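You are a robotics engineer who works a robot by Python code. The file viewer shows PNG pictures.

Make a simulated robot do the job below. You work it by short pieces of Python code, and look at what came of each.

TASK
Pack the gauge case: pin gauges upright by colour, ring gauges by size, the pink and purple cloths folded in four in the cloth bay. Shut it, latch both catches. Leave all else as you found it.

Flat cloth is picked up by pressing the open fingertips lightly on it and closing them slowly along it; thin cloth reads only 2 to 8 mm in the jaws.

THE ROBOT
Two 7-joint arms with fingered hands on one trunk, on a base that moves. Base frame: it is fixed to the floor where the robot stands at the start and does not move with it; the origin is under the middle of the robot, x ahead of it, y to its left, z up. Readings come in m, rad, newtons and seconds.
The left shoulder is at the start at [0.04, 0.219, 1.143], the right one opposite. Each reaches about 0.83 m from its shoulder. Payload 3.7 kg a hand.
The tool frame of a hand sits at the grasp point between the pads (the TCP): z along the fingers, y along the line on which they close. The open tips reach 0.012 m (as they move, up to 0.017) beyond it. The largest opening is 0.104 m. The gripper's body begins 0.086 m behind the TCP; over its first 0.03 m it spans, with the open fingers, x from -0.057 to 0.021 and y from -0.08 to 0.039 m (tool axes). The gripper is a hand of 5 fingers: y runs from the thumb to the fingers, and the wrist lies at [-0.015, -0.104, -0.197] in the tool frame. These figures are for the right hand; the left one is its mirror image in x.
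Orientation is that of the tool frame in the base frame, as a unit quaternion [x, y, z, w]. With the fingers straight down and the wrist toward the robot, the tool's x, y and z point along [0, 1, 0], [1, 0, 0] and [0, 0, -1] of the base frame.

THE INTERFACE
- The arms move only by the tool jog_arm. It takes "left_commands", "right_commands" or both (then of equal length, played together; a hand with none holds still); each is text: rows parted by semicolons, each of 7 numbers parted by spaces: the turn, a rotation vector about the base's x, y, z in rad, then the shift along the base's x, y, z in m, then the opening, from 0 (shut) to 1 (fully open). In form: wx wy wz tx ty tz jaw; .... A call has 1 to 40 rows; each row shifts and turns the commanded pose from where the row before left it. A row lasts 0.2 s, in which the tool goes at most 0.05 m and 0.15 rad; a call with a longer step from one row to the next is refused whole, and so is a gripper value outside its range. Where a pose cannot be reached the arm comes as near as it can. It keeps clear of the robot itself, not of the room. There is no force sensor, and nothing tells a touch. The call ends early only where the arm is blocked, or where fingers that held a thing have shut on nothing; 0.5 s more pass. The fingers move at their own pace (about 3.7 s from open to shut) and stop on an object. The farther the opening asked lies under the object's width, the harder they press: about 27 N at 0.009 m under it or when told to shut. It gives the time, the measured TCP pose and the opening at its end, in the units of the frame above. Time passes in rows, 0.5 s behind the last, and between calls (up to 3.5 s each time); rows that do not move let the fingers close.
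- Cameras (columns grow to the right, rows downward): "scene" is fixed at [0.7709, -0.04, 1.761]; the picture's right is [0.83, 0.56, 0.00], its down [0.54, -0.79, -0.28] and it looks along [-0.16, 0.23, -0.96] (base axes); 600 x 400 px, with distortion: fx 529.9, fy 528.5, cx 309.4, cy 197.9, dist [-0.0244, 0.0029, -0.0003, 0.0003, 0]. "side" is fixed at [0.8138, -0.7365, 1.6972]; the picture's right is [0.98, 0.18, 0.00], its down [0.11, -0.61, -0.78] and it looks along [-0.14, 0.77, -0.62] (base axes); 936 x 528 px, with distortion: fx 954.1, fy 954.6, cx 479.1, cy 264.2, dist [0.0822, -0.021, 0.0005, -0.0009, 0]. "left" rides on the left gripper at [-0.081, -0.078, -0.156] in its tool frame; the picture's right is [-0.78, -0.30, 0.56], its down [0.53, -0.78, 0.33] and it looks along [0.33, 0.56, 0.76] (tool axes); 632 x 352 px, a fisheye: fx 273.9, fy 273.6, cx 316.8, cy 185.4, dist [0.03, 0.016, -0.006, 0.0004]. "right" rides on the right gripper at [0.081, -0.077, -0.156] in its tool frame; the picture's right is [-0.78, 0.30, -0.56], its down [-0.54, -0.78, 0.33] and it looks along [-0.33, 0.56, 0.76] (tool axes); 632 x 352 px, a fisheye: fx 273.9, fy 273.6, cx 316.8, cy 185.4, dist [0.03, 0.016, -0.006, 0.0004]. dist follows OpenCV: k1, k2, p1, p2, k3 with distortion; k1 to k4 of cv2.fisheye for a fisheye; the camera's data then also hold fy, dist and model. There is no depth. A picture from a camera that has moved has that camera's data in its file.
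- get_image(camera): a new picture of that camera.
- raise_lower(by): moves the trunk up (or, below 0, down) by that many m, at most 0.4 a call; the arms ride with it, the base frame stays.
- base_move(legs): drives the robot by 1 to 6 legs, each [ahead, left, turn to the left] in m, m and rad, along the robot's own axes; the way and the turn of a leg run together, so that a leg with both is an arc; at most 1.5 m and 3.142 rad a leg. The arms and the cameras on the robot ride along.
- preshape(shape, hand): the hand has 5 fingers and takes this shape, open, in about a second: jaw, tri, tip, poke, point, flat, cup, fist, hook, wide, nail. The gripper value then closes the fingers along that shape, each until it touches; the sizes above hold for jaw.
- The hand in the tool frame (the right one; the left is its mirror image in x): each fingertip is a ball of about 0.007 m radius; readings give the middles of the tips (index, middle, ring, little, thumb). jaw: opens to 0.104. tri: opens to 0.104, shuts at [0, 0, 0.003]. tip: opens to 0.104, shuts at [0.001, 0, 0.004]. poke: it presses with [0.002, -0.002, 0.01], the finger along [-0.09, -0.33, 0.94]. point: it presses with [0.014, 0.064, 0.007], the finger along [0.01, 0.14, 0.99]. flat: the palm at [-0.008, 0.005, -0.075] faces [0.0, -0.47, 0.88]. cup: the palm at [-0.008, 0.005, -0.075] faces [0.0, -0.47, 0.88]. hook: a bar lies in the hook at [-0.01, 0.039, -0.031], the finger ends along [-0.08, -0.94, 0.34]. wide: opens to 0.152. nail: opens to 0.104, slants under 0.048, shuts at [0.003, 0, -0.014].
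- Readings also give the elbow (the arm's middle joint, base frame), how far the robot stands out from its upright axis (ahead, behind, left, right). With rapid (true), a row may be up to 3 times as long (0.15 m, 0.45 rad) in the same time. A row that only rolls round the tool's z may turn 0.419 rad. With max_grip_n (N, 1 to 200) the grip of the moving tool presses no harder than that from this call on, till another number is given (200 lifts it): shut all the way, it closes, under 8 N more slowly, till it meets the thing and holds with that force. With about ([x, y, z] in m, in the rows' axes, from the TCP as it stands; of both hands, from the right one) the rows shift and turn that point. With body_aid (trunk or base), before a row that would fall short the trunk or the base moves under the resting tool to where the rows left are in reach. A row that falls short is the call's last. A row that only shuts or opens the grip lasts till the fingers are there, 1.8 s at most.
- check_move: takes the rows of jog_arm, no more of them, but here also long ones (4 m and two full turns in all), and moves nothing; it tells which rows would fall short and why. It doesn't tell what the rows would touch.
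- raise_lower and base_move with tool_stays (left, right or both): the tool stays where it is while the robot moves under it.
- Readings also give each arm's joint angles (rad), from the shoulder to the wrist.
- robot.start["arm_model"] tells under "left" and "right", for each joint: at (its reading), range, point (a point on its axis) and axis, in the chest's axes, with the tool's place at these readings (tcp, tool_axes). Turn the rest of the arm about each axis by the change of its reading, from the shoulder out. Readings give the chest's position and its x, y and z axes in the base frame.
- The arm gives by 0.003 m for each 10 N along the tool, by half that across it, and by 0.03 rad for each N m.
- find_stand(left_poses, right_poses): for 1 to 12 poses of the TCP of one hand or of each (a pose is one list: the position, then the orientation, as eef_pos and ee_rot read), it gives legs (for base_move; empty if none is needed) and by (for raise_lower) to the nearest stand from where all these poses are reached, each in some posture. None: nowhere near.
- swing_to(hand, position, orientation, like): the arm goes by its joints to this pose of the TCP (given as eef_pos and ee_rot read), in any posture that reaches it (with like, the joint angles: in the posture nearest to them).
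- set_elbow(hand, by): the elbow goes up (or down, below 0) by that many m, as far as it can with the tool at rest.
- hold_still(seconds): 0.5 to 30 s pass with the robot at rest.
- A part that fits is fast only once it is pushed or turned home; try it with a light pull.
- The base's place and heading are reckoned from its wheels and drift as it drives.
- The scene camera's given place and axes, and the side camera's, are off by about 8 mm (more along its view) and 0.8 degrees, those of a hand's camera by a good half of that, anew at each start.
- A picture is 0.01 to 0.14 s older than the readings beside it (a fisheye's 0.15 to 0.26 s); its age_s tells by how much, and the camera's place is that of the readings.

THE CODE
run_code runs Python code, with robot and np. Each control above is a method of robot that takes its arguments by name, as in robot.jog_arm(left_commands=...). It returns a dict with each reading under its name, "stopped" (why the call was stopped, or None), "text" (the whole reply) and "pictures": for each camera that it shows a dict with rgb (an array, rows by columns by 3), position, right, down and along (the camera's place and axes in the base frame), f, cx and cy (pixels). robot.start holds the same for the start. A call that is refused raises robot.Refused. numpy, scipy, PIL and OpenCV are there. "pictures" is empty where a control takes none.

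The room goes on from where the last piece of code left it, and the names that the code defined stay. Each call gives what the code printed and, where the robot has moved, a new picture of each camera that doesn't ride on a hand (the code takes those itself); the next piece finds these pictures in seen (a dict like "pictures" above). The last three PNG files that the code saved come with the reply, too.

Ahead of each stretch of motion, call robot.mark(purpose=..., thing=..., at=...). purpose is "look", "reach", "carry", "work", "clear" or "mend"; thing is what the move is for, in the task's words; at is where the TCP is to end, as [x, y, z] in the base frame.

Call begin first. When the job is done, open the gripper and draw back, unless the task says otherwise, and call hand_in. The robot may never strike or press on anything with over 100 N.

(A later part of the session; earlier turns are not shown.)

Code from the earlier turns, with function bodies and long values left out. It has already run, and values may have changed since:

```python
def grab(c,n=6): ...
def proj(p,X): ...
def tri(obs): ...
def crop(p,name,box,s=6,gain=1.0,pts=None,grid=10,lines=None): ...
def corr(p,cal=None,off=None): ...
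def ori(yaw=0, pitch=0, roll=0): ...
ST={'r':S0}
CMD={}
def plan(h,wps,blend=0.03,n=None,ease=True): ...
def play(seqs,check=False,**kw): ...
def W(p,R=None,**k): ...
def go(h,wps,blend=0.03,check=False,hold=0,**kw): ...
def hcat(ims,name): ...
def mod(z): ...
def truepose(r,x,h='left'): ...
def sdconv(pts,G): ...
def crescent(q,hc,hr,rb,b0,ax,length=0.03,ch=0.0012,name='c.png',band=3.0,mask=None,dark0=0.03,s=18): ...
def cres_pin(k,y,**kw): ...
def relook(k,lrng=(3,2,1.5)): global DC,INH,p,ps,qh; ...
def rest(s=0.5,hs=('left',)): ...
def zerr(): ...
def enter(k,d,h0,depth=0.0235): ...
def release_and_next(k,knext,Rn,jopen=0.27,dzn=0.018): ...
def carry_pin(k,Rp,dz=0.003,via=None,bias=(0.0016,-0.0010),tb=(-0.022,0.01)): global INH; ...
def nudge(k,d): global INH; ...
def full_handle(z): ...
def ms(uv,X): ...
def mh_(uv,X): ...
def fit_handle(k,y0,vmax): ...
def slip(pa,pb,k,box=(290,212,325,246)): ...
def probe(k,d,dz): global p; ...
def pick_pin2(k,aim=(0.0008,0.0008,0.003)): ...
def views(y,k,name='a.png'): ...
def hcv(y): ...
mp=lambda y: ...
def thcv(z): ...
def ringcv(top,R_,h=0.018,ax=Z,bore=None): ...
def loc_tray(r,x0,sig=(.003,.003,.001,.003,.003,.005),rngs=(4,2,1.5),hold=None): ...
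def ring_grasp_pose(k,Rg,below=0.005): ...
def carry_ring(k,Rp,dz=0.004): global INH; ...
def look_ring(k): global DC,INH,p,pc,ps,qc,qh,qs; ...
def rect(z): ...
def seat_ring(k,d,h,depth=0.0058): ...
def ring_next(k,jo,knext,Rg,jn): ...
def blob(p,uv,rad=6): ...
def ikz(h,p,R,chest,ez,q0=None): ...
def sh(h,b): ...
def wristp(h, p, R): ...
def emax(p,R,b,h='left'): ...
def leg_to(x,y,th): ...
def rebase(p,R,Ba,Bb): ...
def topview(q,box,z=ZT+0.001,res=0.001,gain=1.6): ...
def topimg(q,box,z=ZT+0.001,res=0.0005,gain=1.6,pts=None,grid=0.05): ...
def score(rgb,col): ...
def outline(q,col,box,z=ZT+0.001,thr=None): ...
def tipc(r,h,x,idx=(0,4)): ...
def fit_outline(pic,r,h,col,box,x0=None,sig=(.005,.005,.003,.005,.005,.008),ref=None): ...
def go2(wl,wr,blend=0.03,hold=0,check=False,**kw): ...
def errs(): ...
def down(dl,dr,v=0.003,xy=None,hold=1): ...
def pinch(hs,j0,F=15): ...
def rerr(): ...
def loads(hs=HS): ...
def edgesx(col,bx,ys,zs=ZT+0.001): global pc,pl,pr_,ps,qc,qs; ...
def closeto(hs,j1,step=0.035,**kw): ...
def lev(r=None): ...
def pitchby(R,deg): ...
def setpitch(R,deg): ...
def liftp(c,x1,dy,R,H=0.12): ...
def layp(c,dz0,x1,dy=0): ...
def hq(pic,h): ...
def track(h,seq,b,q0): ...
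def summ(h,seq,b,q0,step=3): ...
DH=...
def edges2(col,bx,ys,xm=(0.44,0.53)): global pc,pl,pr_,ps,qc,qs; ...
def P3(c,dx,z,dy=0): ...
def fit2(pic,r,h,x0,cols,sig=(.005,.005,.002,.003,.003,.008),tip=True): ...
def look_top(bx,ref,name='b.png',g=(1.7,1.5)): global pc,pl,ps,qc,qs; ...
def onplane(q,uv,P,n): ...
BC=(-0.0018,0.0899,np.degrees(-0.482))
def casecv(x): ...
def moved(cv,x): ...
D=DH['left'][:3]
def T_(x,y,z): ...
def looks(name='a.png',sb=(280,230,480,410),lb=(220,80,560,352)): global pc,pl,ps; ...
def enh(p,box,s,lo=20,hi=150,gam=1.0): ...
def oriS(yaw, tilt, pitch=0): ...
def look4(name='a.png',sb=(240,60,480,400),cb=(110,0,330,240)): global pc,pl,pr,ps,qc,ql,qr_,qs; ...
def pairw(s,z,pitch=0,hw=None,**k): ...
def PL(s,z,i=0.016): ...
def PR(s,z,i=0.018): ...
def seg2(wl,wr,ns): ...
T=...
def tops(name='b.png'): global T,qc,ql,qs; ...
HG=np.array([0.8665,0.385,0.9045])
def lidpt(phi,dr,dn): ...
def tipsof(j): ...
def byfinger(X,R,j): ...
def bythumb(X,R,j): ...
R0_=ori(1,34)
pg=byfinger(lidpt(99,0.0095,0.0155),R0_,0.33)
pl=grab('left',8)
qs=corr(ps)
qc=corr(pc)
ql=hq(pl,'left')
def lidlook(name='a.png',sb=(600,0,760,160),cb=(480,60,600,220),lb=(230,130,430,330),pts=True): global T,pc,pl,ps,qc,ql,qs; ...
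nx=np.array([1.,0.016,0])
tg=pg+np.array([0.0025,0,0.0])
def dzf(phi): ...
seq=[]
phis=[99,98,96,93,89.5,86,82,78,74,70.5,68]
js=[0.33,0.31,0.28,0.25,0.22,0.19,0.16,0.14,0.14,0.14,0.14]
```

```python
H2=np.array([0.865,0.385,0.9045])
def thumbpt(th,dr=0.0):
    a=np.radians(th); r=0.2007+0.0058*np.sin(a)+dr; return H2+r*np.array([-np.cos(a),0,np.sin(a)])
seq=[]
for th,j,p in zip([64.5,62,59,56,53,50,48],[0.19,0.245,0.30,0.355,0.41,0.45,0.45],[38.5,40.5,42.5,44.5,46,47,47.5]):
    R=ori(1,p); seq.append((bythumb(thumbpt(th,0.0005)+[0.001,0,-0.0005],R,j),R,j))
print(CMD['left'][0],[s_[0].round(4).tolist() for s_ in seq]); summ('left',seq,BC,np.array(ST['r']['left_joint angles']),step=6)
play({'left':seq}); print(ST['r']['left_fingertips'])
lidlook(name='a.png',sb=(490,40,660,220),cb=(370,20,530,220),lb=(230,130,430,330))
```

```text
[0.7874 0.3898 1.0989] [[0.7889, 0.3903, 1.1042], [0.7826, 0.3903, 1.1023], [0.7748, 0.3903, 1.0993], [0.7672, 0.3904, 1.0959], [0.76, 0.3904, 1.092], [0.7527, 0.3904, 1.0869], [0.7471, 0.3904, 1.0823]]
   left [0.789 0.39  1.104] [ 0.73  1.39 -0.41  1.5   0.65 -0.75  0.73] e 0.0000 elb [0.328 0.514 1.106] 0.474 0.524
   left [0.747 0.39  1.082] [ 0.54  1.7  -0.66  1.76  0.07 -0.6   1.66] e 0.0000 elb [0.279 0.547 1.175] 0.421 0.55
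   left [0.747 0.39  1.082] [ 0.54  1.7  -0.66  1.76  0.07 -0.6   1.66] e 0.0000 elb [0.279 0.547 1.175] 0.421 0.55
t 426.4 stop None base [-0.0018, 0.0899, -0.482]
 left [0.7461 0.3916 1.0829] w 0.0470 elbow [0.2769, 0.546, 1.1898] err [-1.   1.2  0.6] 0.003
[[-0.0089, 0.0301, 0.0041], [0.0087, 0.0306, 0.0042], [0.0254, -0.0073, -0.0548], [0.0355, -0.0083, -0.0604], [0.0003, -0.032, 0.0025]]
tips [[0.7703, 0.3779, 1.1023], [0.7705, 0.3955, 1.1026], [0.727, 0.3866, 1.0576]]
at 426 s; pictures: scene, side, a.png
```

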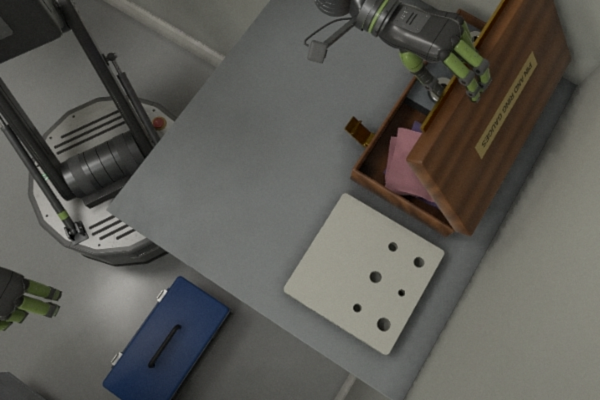

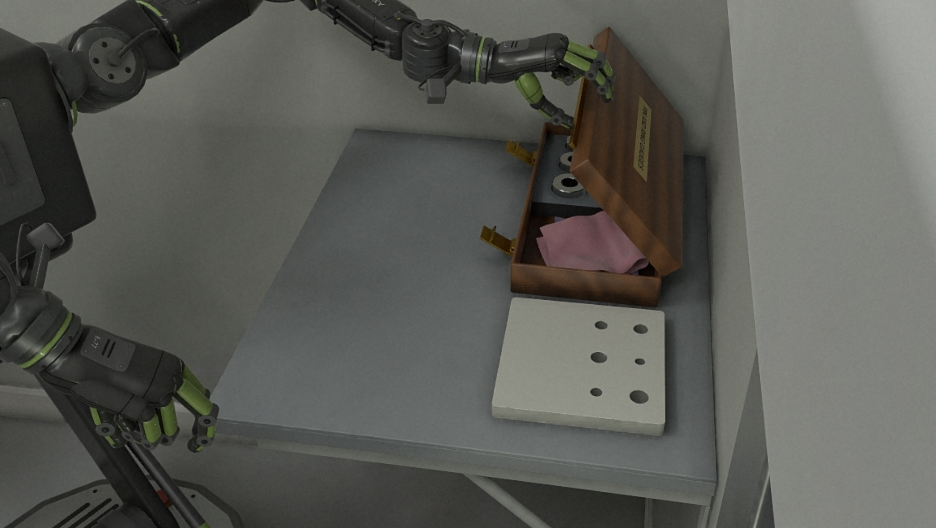

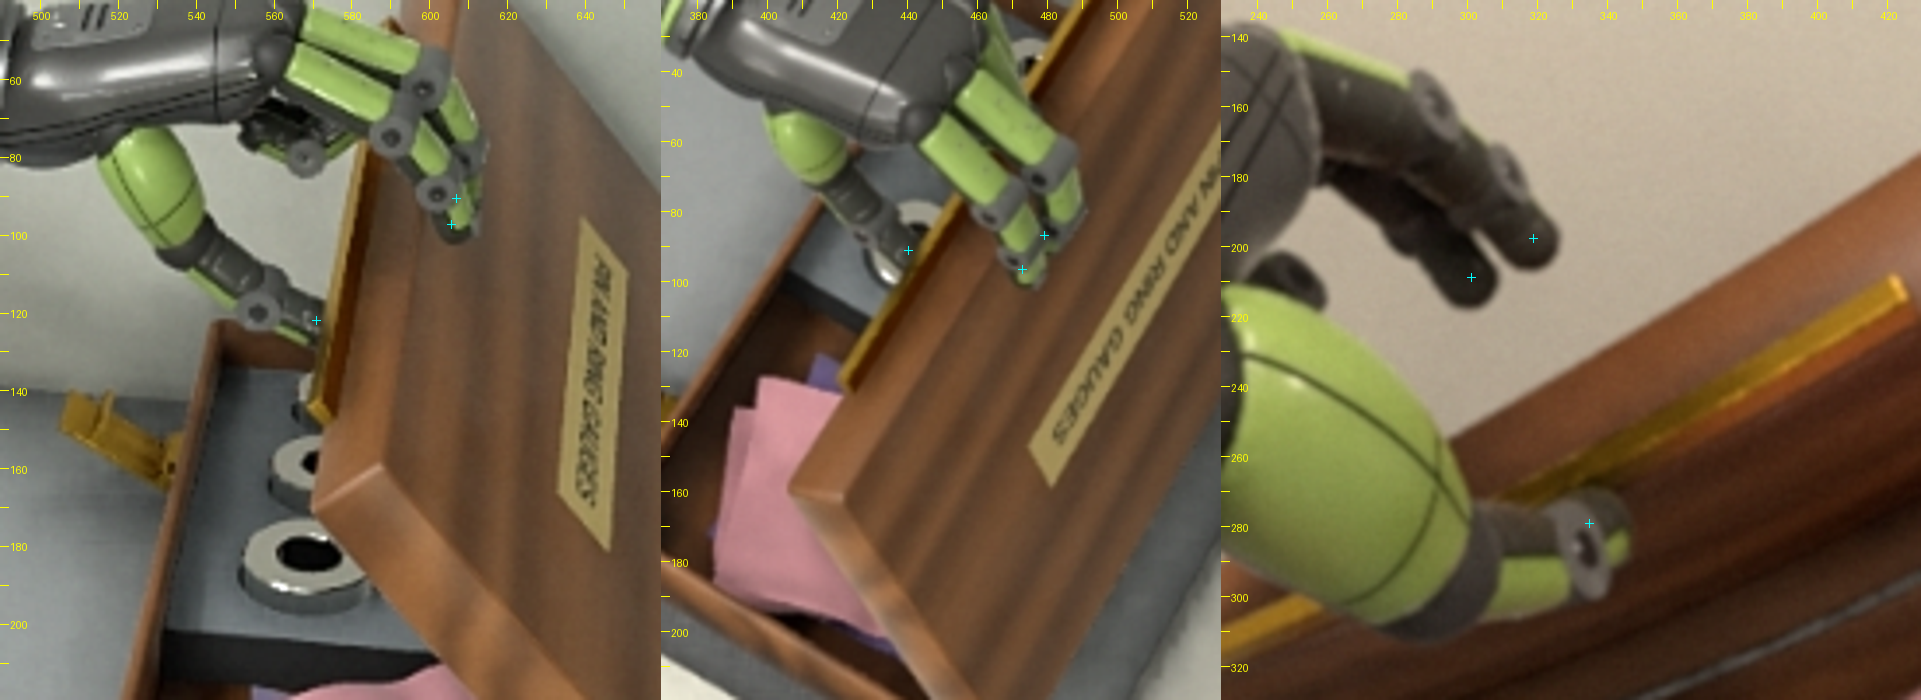

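```python
X,e=tri([(qs,(570,170.5)),(qc,(405.5,159.7))]); ph=np.arctan2(X[2]-0.9045,0.8667-X[0]); print(X,e,np.degrees(ph),np.hypot(X[2]-0.9045,0.8667-X[0]))
def polar(X): return round(float(np.hypot(X[0]-0.865,X[2]-0.9045)),4),round(float(np.degrees(np.arctan2(X[2]-0.9045,0.865-X[0]))),2)
print('thumb',polar(T[2]))
X,e=tri([(qs,(568.8,143.5)),(qc,(420,128)),(ql,(425,213.5))]); print('lip end',X,e,polar(X+[-0.001,0,0]))
print(ST['r']['left_joint angles'])
seq=[]
ths=[46,42.5,38,33.5,29,24.5,20,16,12.5,9.5,7.5]
for th in ths:
    R=ori(1,48+2*(48-th)/40); seq.append((bythumb(thumbpt(th,0.0005)+[0.001,0,-0.0005],R,0.45),R,0.45+0.07*(48-th)/40))
summ('left',seq,BC,np.array(ST['r']['left_joint angles']),step=2)
play({'left':seq},check=True); print(wristp('left',seq[-1][0],seq[-1][1]))
```

```text
[0.7393 0.2647 1.0593] [array([0.2, 0. ]), array([-0.1, -0.1])] 50.530131659009086 0.2004953989724371
thumb (0.2061, 47.97)
lip end [0.7318 0.3155 1.0657] [array([0.1, 0.8]), array([-0. , -0.5]), array([-0.4, -0.9])] (0.2098, 50.21)
[0.511, 1.74, -0.668, 1.784, 0.023, -0.606, 1.744]
   left [0.742 0.39  1.078] [ 0.51  1.72 -0.68  1.78 -0.01 -0.62  1.76] e 0.0000 elb [0.275 0.547 1.182] 0.415 0.552
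   left [0.723 0.39  1.056] [ 0.54  1.77 -0.81  1.85 -0.16 -0.67  1.95] e 0.0000 elb [0.267 0.55  1.192] 0.398 0.559
   left [0.706 0.39  1.029] [ 0.54  1.78 -0.92  1.91 -0.31 -0.74  2.11] e 0.0000 elb [0.263 0.552 1.194] 0.385 0.563
   left [0.693 0.39  1.   ] [ 0.53  1.77 -1.01  1.93 -0.43 -0.81  2.22] e 0.0000 elb [0.265 0.551 1.189] 0.38 0.565
   left [0.686 0.39  0.974] [ 0.51  1.74 -1.07  1.93 -0.52 -0.86  2.29] e 0.0000 elb [0.27 0.55 1.18] 0.381 0.565
   left [0.683 0.39  0.957] [ 0.49  1.71 -1.1   1.91 -0.58 -0.9   2.33] e 0.0000 elb [0.275 0.549 1.172] 0.385 0.563
   left [0.683 0.39  0.957] [ 0.49  1.71 -1.1   1.91 -0.58 -0.9   2.33] e 0.0000 elb [0.275 0.549 1.172] 0.385 0.563
check: every row is in reach
left fingertips at the last pose, as now bent (base frame): [[0.705, 0.384, 0.978], [0.704, 0.401, 0.978], [0.635, 0.416, 0.987], [0.629, 0.427, 0.989], [0.664, 0.391, 0.931]]
[0.4648 0.4016 1.0034]
at 426 s; pictures: scene, side
```

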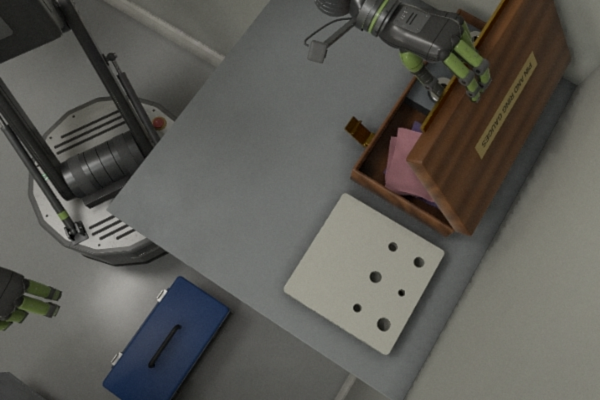

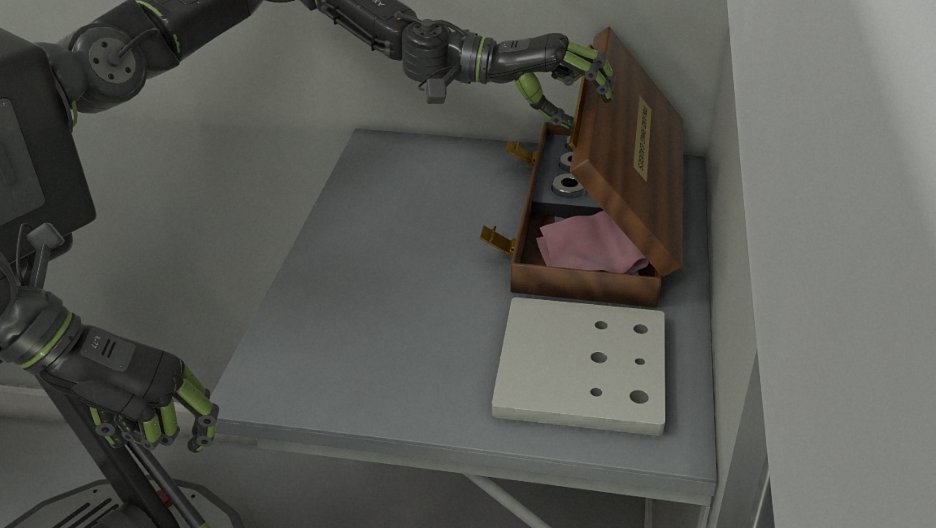

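```python
seq=[]
ths=[46,42.5,38,33.5,29,24.5,20,16,12.5,9.5,7,5.5]
for th in ths:
    R=ori(1,48+2*(48-th)/42.5); j=0.45+0.15*(48-th)/42.5; seq.append((bythumb(thumbpt(th,0.0005)+[0.001,0,-0.0005],R,j),R,j))
robot.mark(purpose='work',thing='lid of the gauge case',at=seq[-1][0].tolist())
play({'left':seq}); print(ST['r']['left_joint angles'])
lidlook(name='d.png',sb=(440,130,600,300),cb=(320,40,470,200),lb=(260,170,440,345)); print(polar(T[2]))
```

```text
t 429.3 stop None base [-0.0018, 0.0899, -0.482]
 left [0.6868 0.3918 0.9557] w 0.0629 elbow [0.277, 0.547, 1.175] err [-0.9  1.3 -0. ] 0.004
[0.529, 1.716, -1.145, 1.913, -0.599, -0.902, 2.346]
tips [[0.7155, 0.3774, 0.9819], [0.715, 0.3952, 0.9824], [0.6645, 0.3866, 0.9231]]
(0.2013, 5.31)
at 429 s; pictures: scene, side
```

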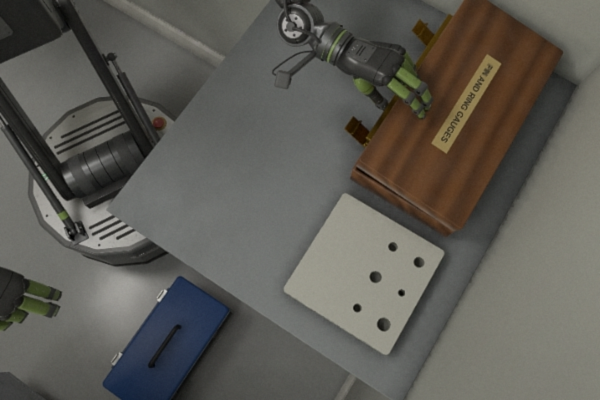

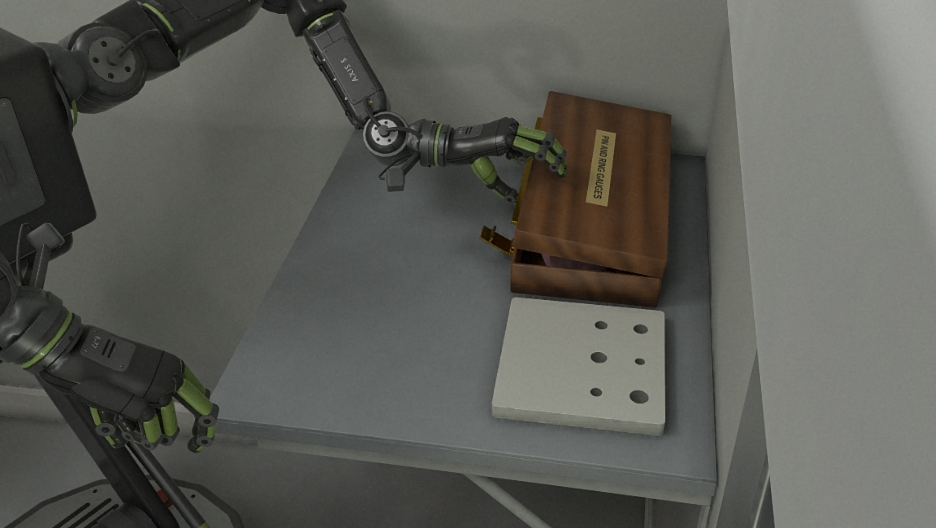

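```python
lidlook(name='f.png',sb=(460,150,580,290),cb=(330,50,440,190),lb=(270,200,460,352))
# front wall top edge in the hand camera
for y in (0.30,0.33,0.36,0.385):
    print(y,proj(ql,np.array([[0.6677-0.015*(y-0.264),y,0.905]])).round(1))
L=[proj(ql,np.array([[0.6677-0.015*(y-0.264),y,0.905] for y in np.linspace(0.264,0.42,20)]))]
crop(pl,'g.png',(290,200,520,352),s=6,gain=1.8,lines=L)
```

```text
tips [[0.7155, 0.3774, 0.9819], [0.715, 0.3952, 0.9824], [0.6645, 0.3866, 0.9231]]
0.3 [[473.8 246.6]]
0.33 [[430.8 271.1]]
0.36 [[389.1 292.3]]
0.385 [[356.6 307.3]]
at 429 s; pictures: g.png
```

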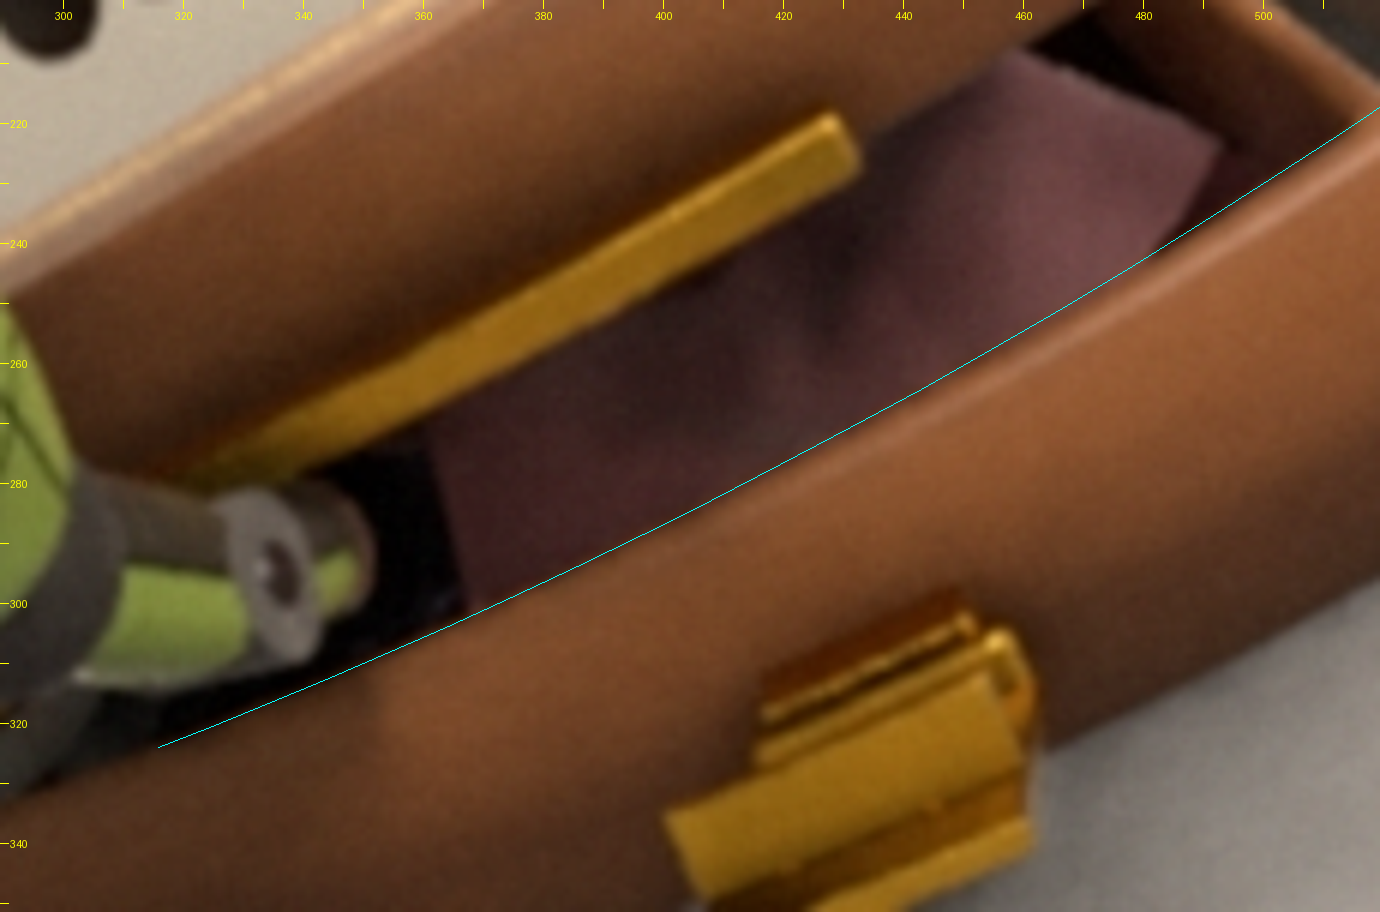

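```python
R=ori(1,50); seq=[]
for x,z in [(0.6635,0.9185),(0.6615,0.9135),(0.658,0.9095),(0.6545,0.905),(0.652,0.900),(0.649,0.896),(0.643,0.894),(0.634,0.894)]:
    seq.append((bythumb(np.array([x,0.385,z])+[0.001,0,0],R,0.6),R,0.6))
play({'left':seq})
lidlook(name='h.png',sb=(440,130,600,300),cb=(320,40,470,200),lb=(260,150,500,352),pts=True)
```

```text
t 431.4 stop None base [-0.0018, 0.0899, -0.482]
 left [0.6561 0.3919 0.9273] w 0.0641 elbow [0.2772, 0.547, 1.1742] err [-1.4  1.4  0.9] 0.004
tips [[0.6848, 0.3775, 0.9535], [0.6843, 0.3953, 0.954], [0.6326, 0.3871, 0.8939]]
at 431 s; pictures: scene, side
```

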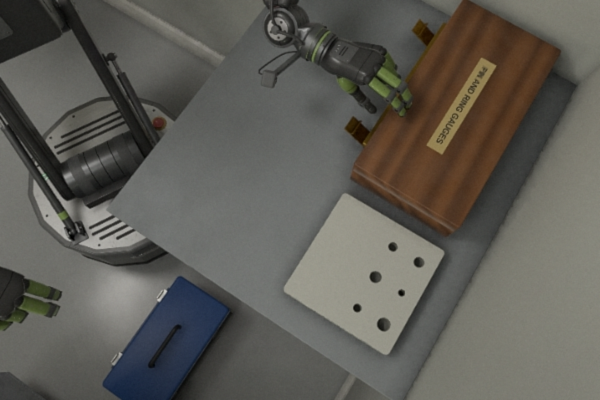

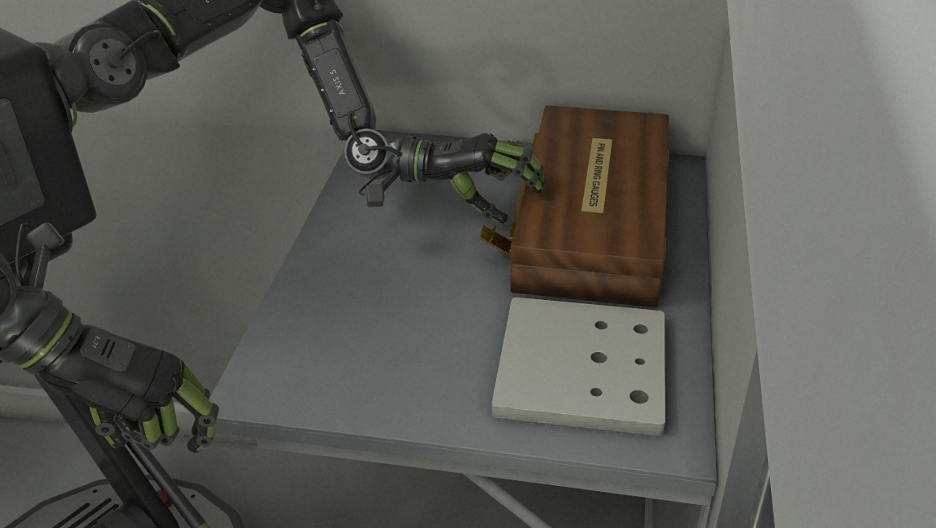

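```python
ps=grab('side',20); pc=grab('scene',20); pl=grab('left',12); qs=corr(ps); qc=corr(pc); ql=hq(pl,'left')
enh(ps,(465,185,680,315),8,10,130).save('a.png')
enh(pl,(270,170,520,352),6,10,180).save('b.png')
hcat([enh(pc,(335,100,390,160),14,10,160),enh(ps,(470,215,530,270),15,10,130)],'c.png')
REFC={'side':ps,'scene':pc}
```

```text
at 431 s; pictures: a.png, b.png, c.png
```

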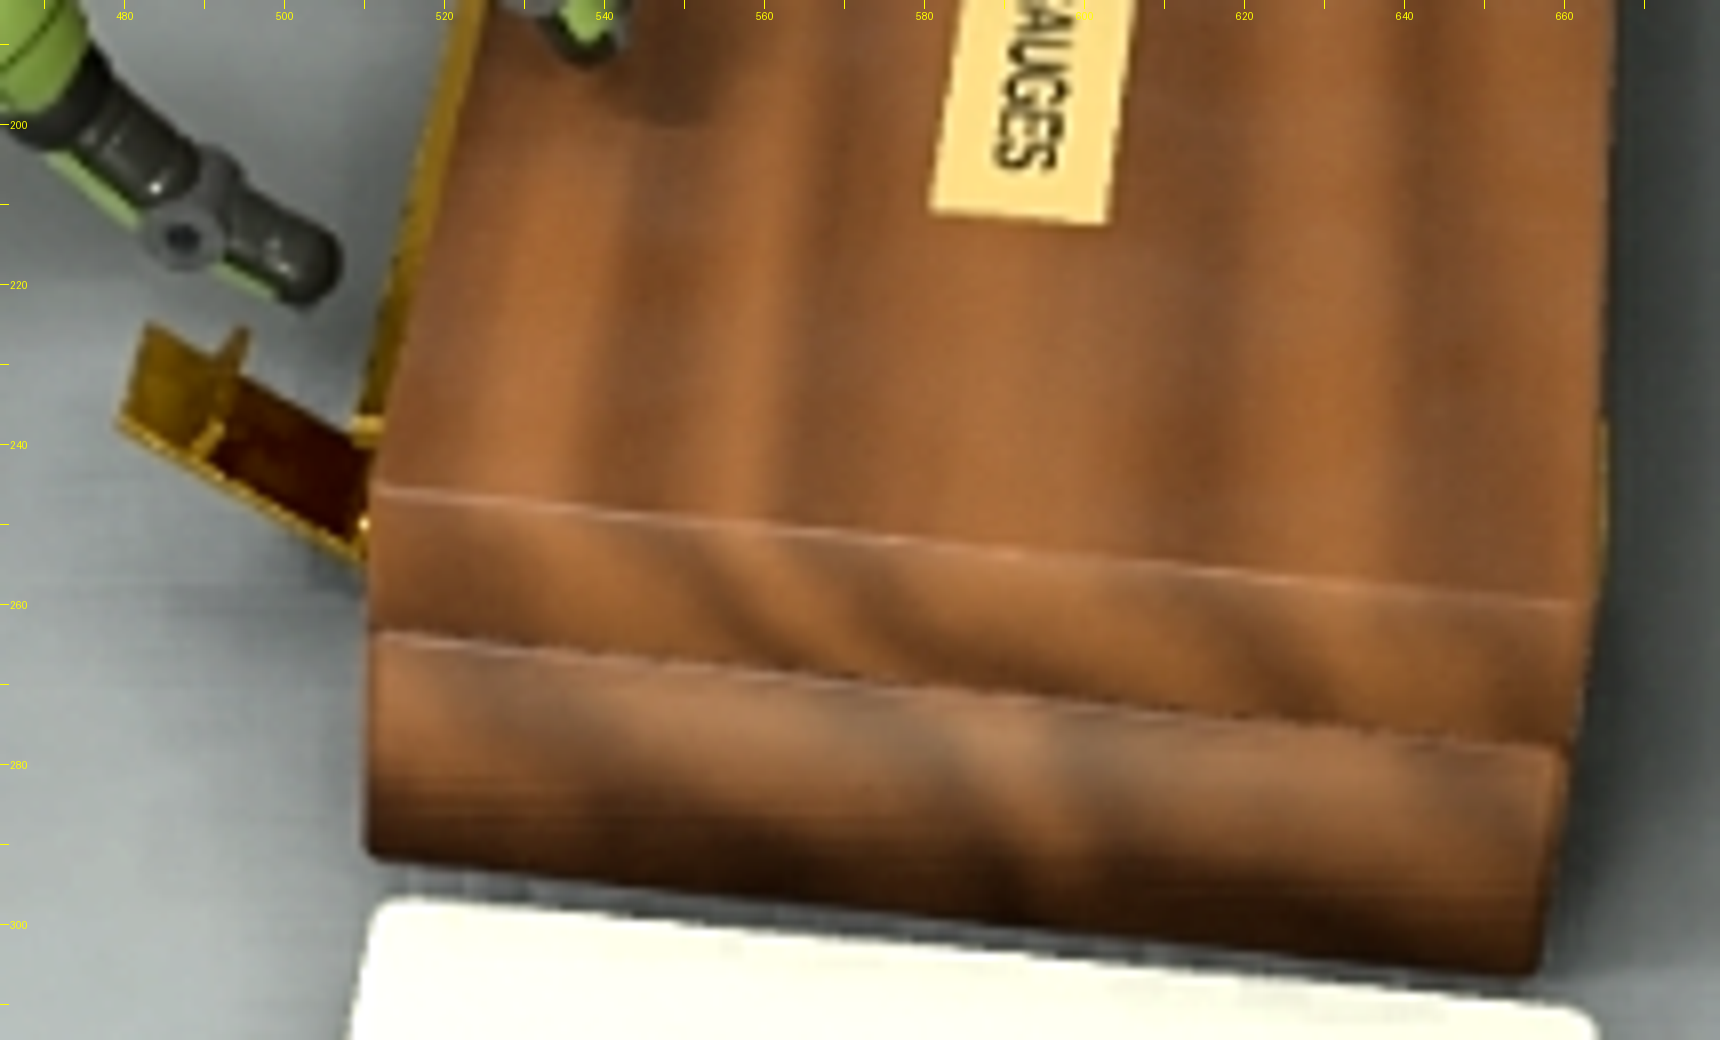

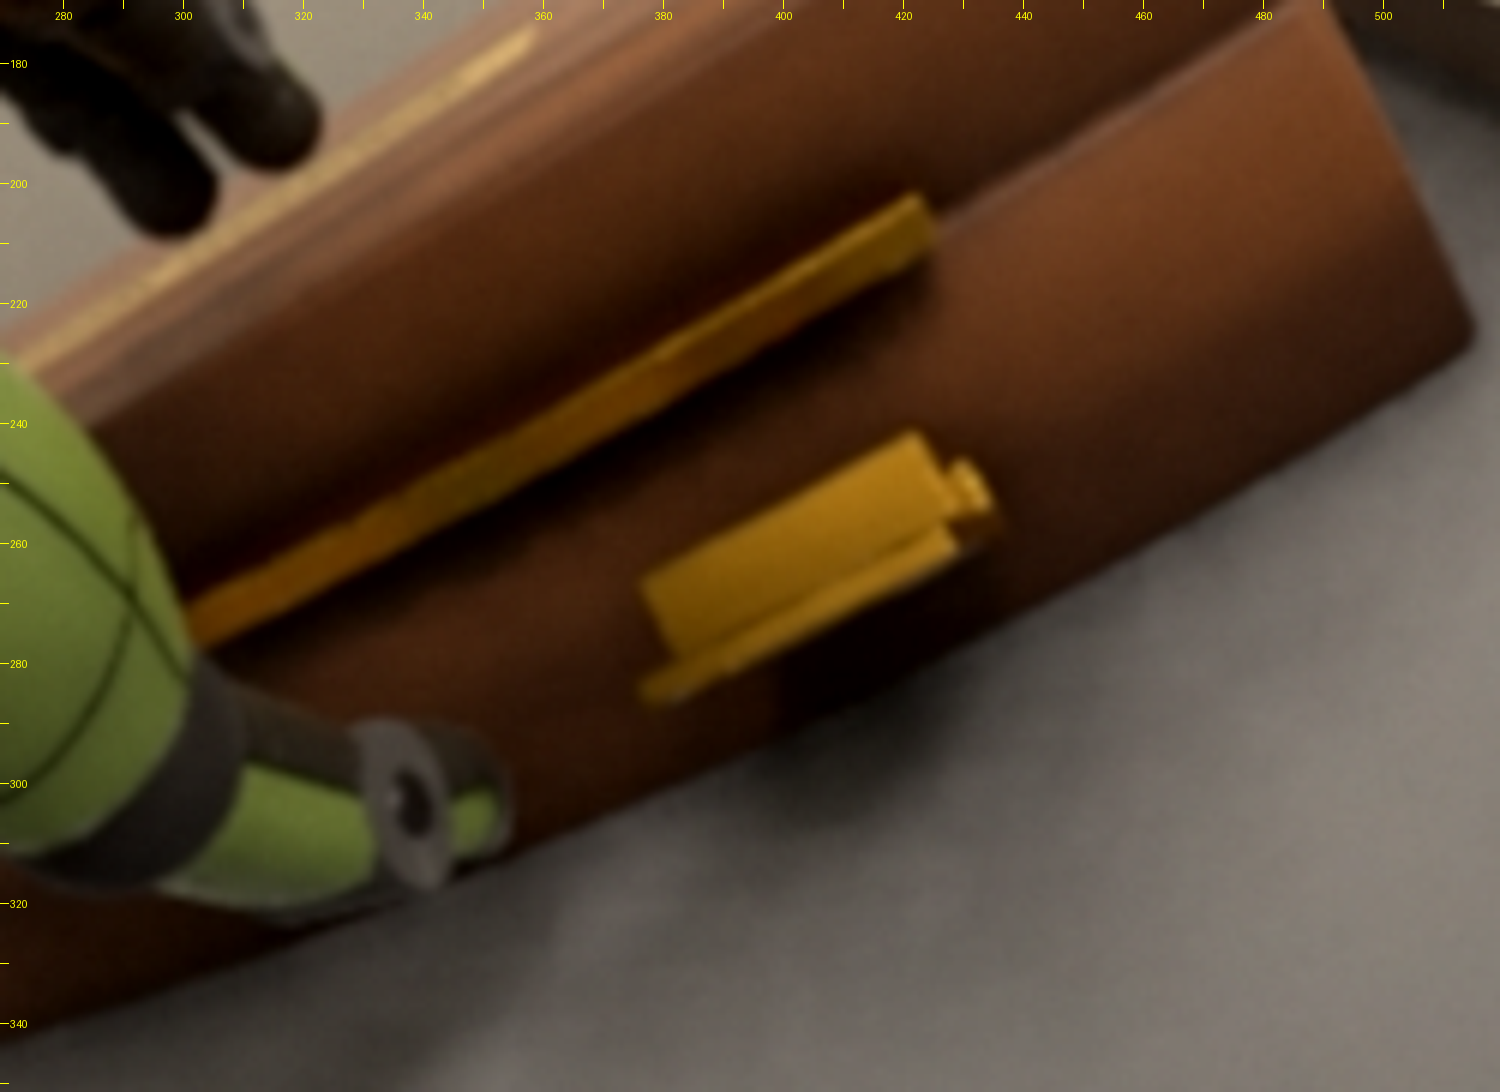

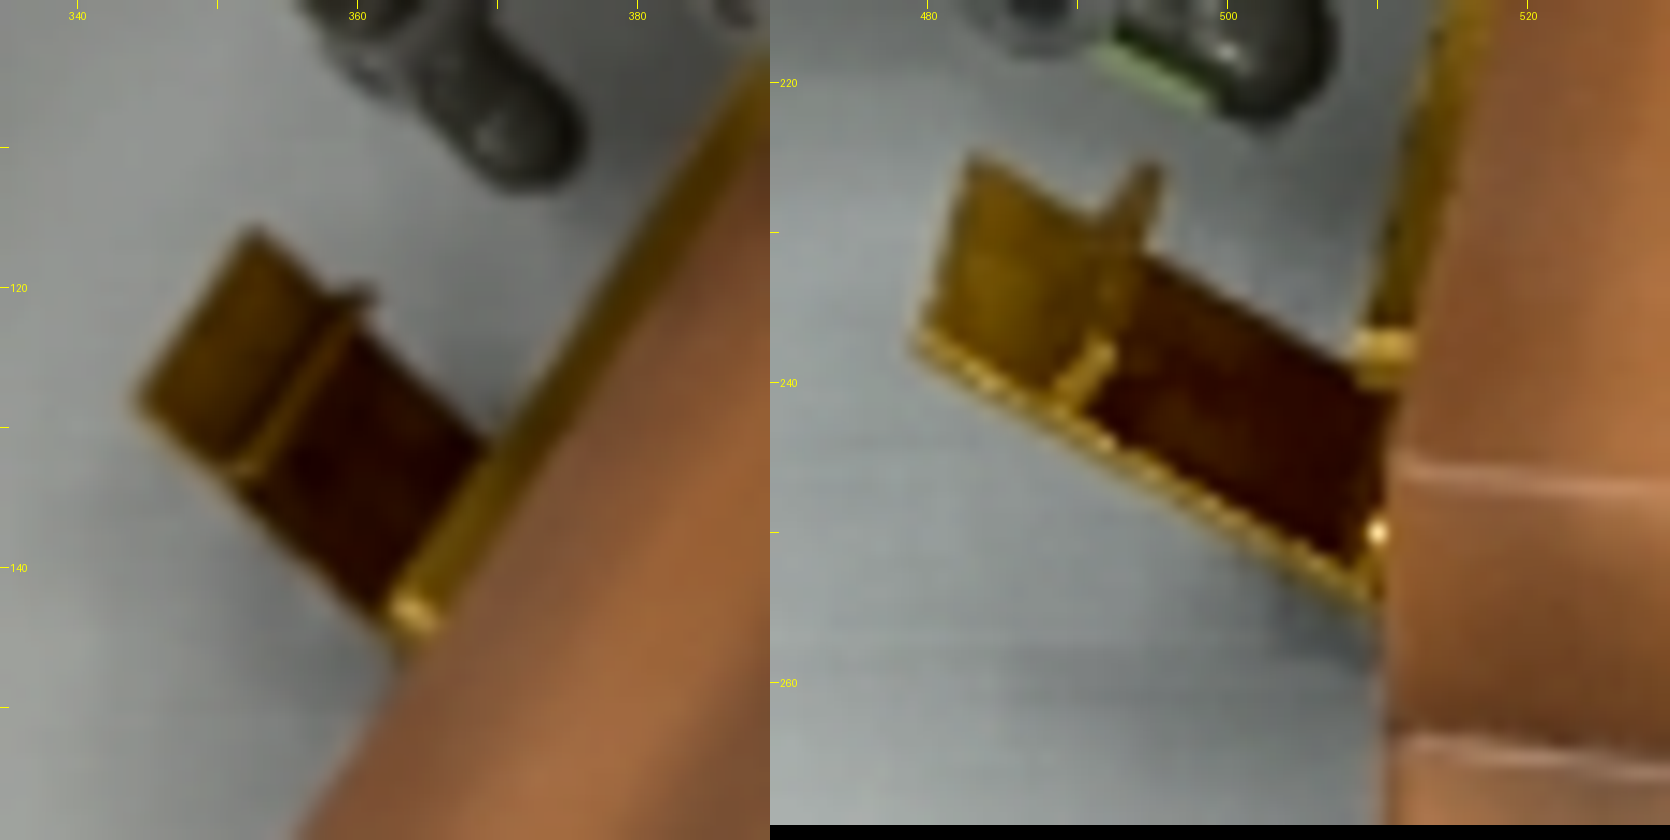

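```python
ps=grab('side',8); pc=grab('scene',8); pl=grab('left',8); qs=corr(ps); qc=corr(pc); ql=hq(pl,'left')
P,R=truepose(ST['r'],DH['left'],'left'); T=(P+np.array(ST['r']['left_fingertips'])@R.T); print(T.round(4))
print(ST['r']['text'])
crop(ps,'a.png',(340,60,780,380),s=3.5,gain=1.6,grid=20)
crop(pl,'b.png',(0,0,632,352),s=2.5,gain=1.5,grid=20)
crop(pc,'c.png',(260,0,600,260),s=4,gain=1.5,grid=20)
```

```text
[[0.6848 0.3775 0.9535]
 [0.6843 0.3953 0.954 ]
 [0.6097 0.4118 0.9567]
 [0.6047 0.4219 0.9594]
 [0.6326 0.3871 0.8939]]
time: 431.4
left_eef_pos: [0.6561, 0.3919, 0.9273]
left_ee_rot: [0.635, 0.646, 0.303, 0.297]
left_width: 0.0641
left_shape: tri
left_fingertips: [[-0.0097, 0.038, 0.0047], [0.0081, 0.0382, 0.0041], [0.0254, -0.0073, -0.0548], [0.0355, -0.0083, -0.0604], [0.0005, -0.0411, 0.0027]]
left_joint angles: [0.475, 1.717, -1.227, 1.967, -0.689, -1.025, 2.431]
left_elbow: [0.2772, 0.547, 1.1742]
right_eef_pos: [0.3984, -0.1716, 1.0007]
right_ee_rot: [0.631, 0.776, -0.002, 0.0]
right_width: 0.0565
right_shape: tri
right_fingertips: [[0.0086, 0.0362, 0.0045], [-0.0091, 0.0362, 0.0042], [-0.0252, -0.0072, -0.0566], [-0.0374, -0.0081, -0.0621], [-0.0005, -0.0368, 0.0031]]
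right_joint angles: [1.571, 0.656, -1.395, 1.948, -1.883, 1.21, -2.492]
right_elbow: [0.0858, -0.4051, 1.15]
left joints allow a turn about the tool's z of: [2.793, -2.443]
trunk travel left (down, up): [-0.384, 0.087]
robot x, y, heading: [-0.0018, 0.0899, -0.482]
stands out: [0.54, 0.36, 0.61, 0.46]
chest position: [0.0019, 0.0885, 1.1461]
chest axes: [[0.8869, -0.462, -0.001], [0.462, 0.8869, -0.0014], [0.0015, 0.0007, 1.0]]
at 431 s; pictures: a.png, b.png, c.png
```

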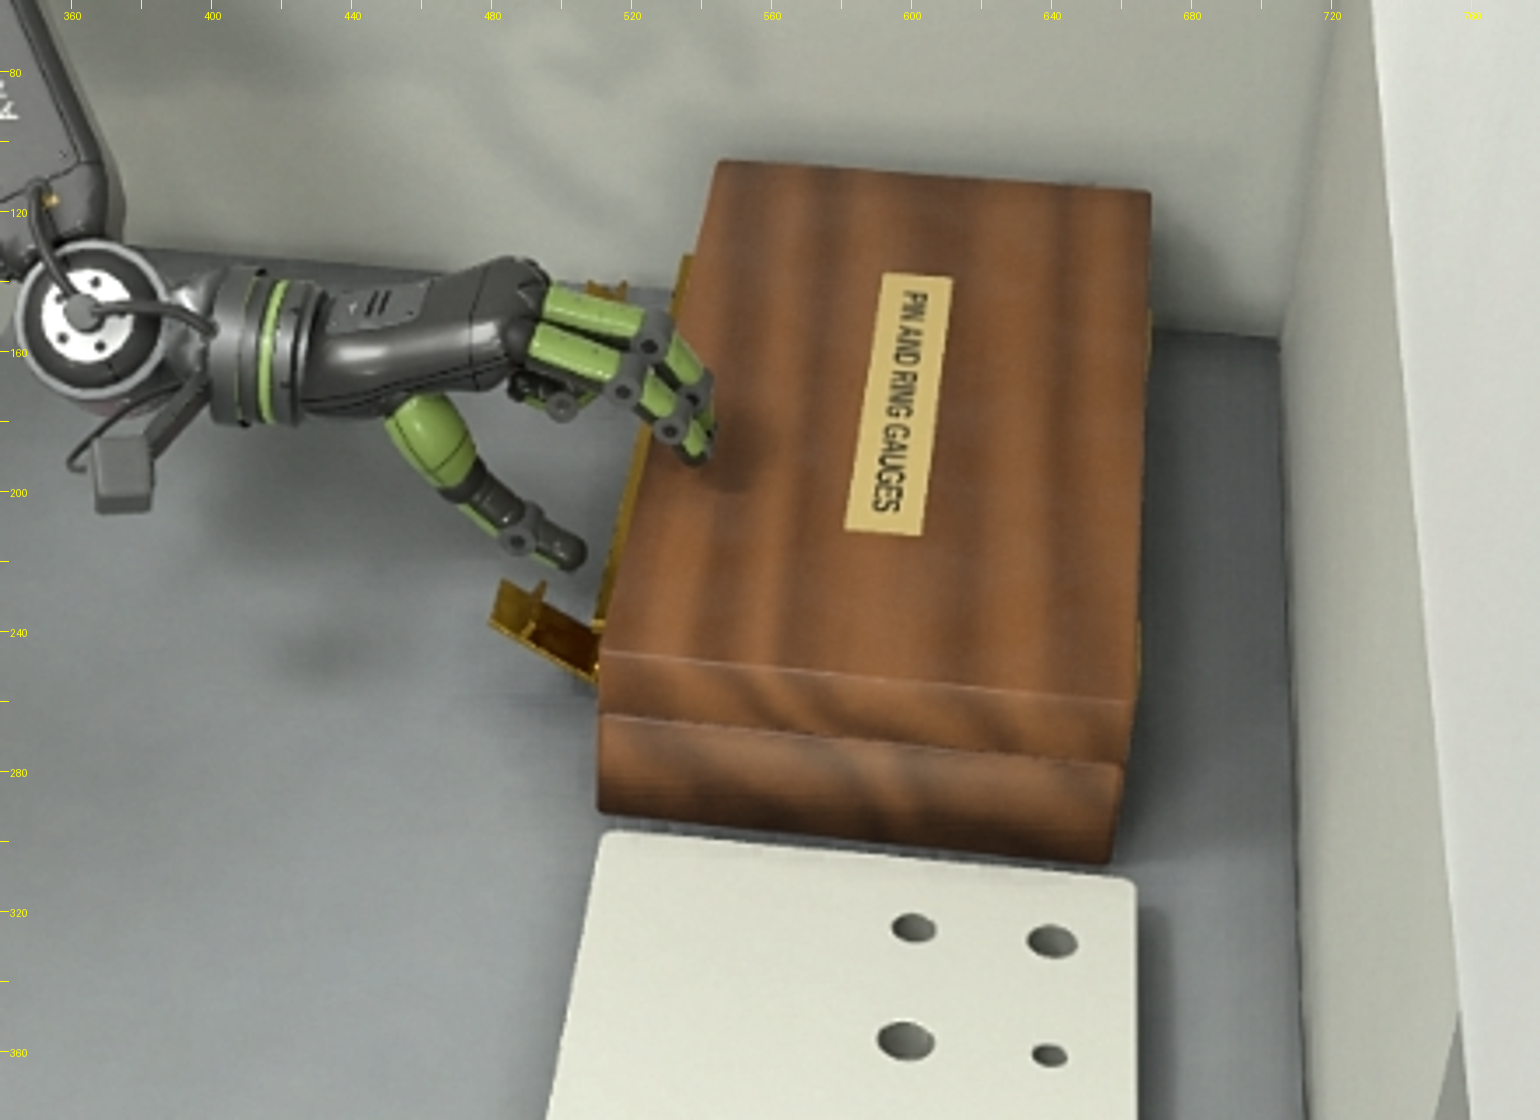

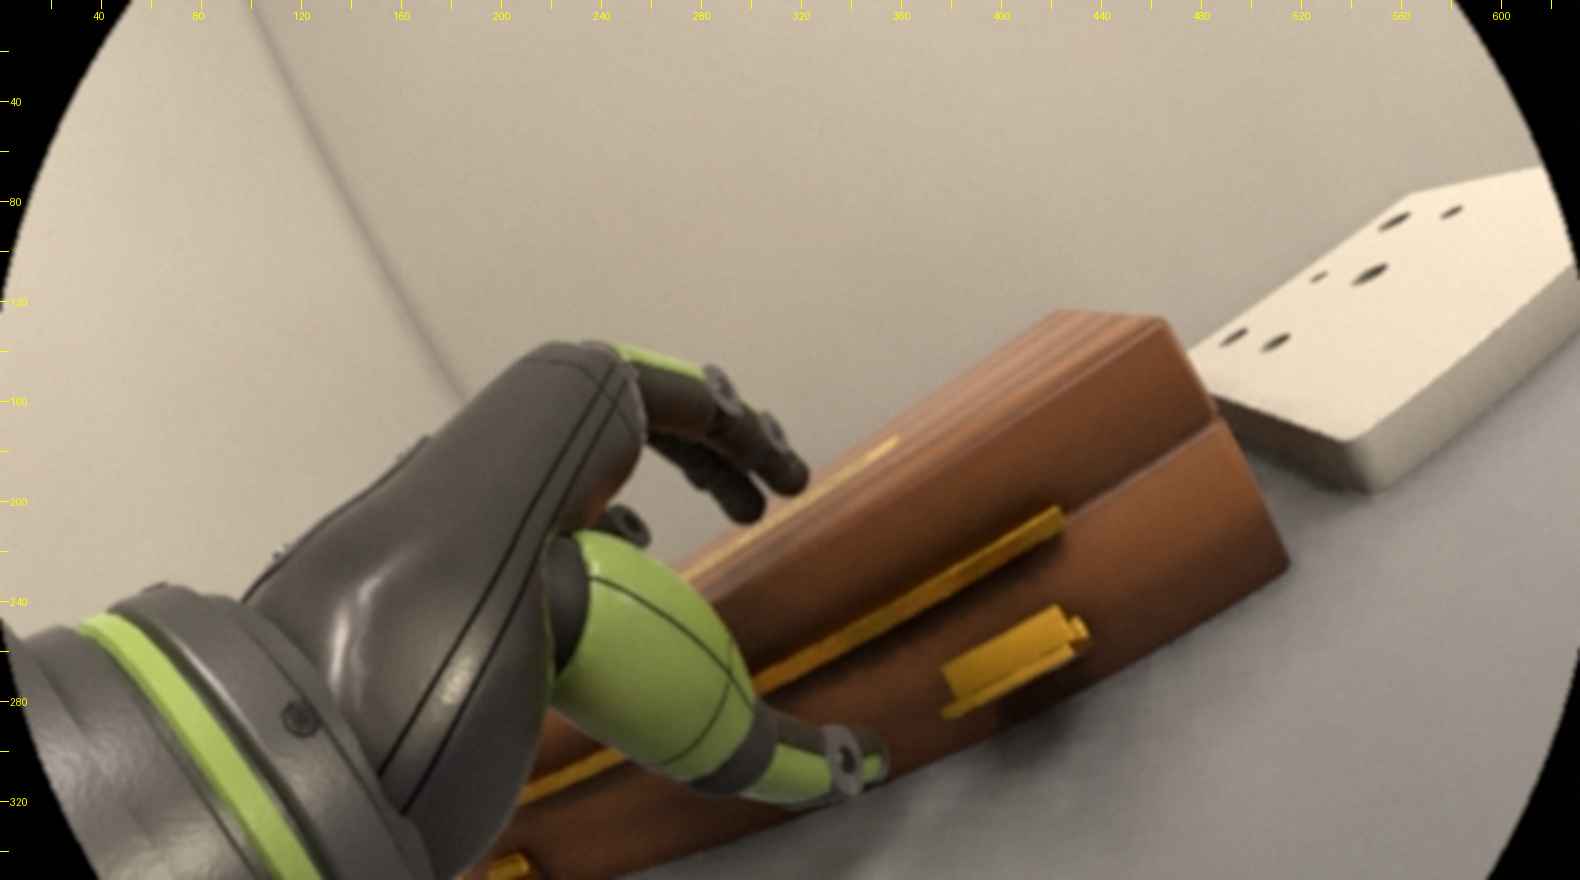

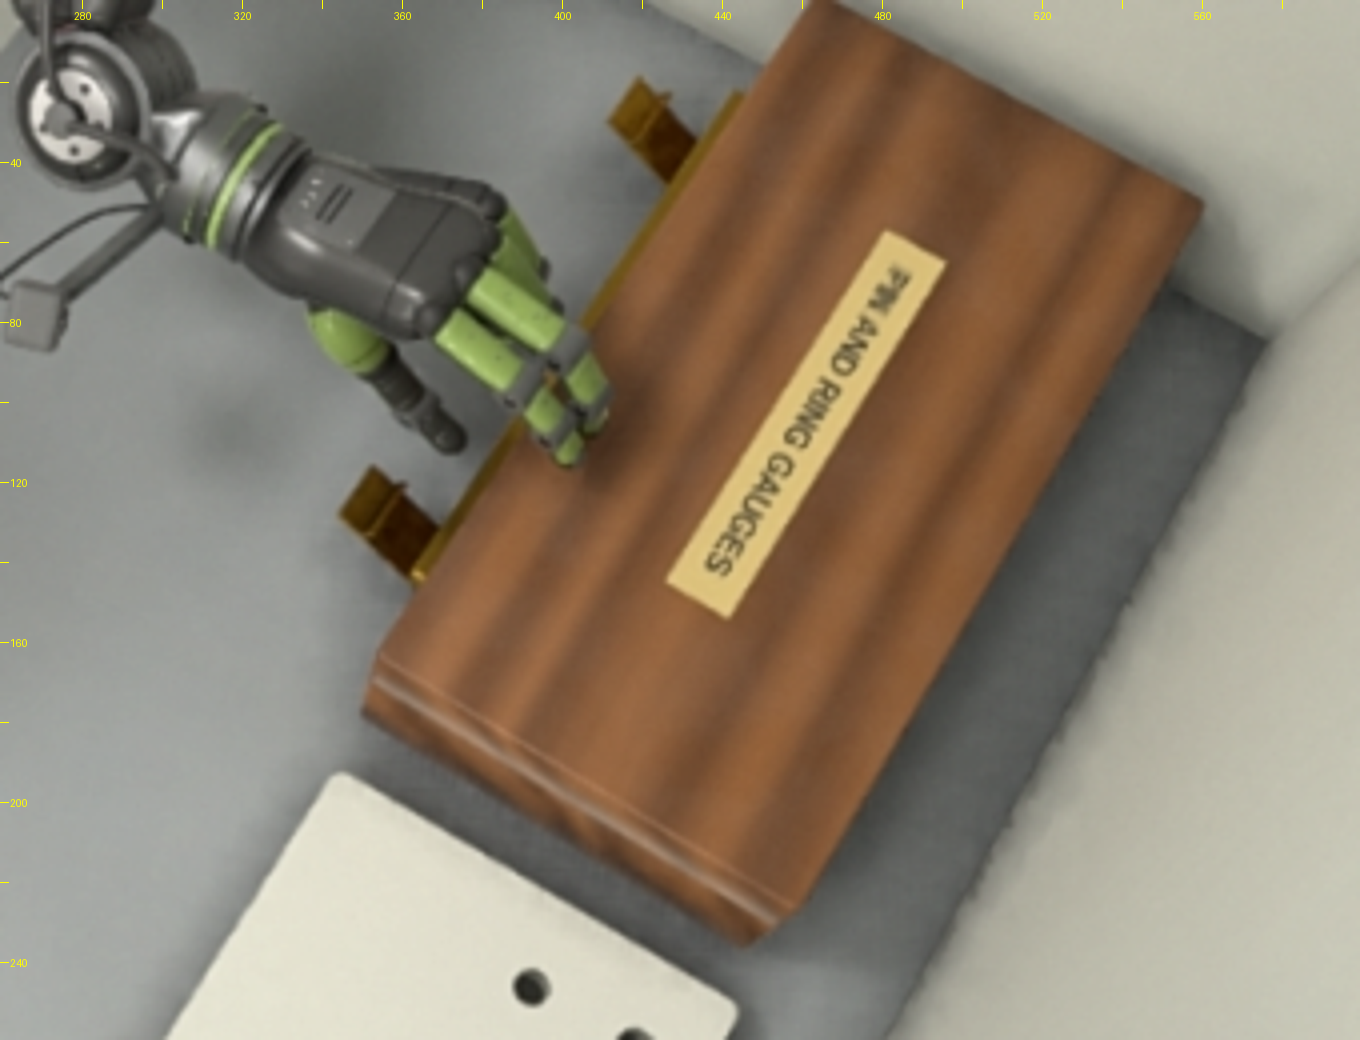

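```python
PL0,QL0=pl,ql
R50=ori(1,50)
j=0.7
wps=[W(bythumb(np.array([0.598,0.378,0.889]),R50,j),R50,j=j,v=0.03),W(bythumb(np.array([0.597,0.340,0.883]),R50,j),R50,j=j,v=0.03)]
s=plan('left',wps,0.015)
for p,R,jj in s: print(p.round(4),(p+D+R@tipsof(jj)[1]).round(4),(p+D+R@tipsof(jj)[0]).round(4),jj)
q0=ST['r']['left_joint angles']
summ('left',s,BC,q0,2)
play({'left':s},check=True)
print(D,DH)
```

```text
[0.635  0.3856 0.9257] [0.6092 0.3801 0.8893] [0.667  0.3811 0.9567] 0.7
[0.6234 0.3679 0.9229] [0.5976 0.3624 0.8865] [0.6554 0.3634 0.9539] 0.7
[0.6228 0.3455 0.9194] [0.597 0.34  0.883] [0.6548 0.341  0.9504] 0.7
   left [0.635 0.386 0.926] [ 0.47  1.73 -1.24  2.03 -0.68 -1.07  2.42] e 0.0000 elb [0.271 0.55  1.176] 0.356 0.571
   left [0.623 0.346 0.919] [ 0.47  1.65 -1.23  2.11 -0.63 -1.17  2.28] e 0.0000 elb [0.282 0.547 1.154] 0.336 0.563
   left [0.623 0.346 0.919] [ 0.47  1.65 -1.23  2.11 -0.63 -1.17  2.28] e 0.0000 elb [0.282 0.547 1.154] 0.336 0.563
check: every row is in reach
left fingertips at the last pose, as now bent (base frame): [[0.649, 0.338, 0.946], [0.649, 0.355, 0.946], [0.575, 0.371, 0.949], [0.568, 0.382, 0.952], [0.598, 0.346, 0.886]]
[ 0.0007 -0.0051 -0.    ] {'left': array([ 0.0007, -0.0051, -0.    , -0.0025, -0.0011, -0.0075]), 'right': array([ 0.0068, -0.0041, -0.    , -0.0027, -0.0037, -0.0076])}
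at 431 s; pictures: scene, side
```

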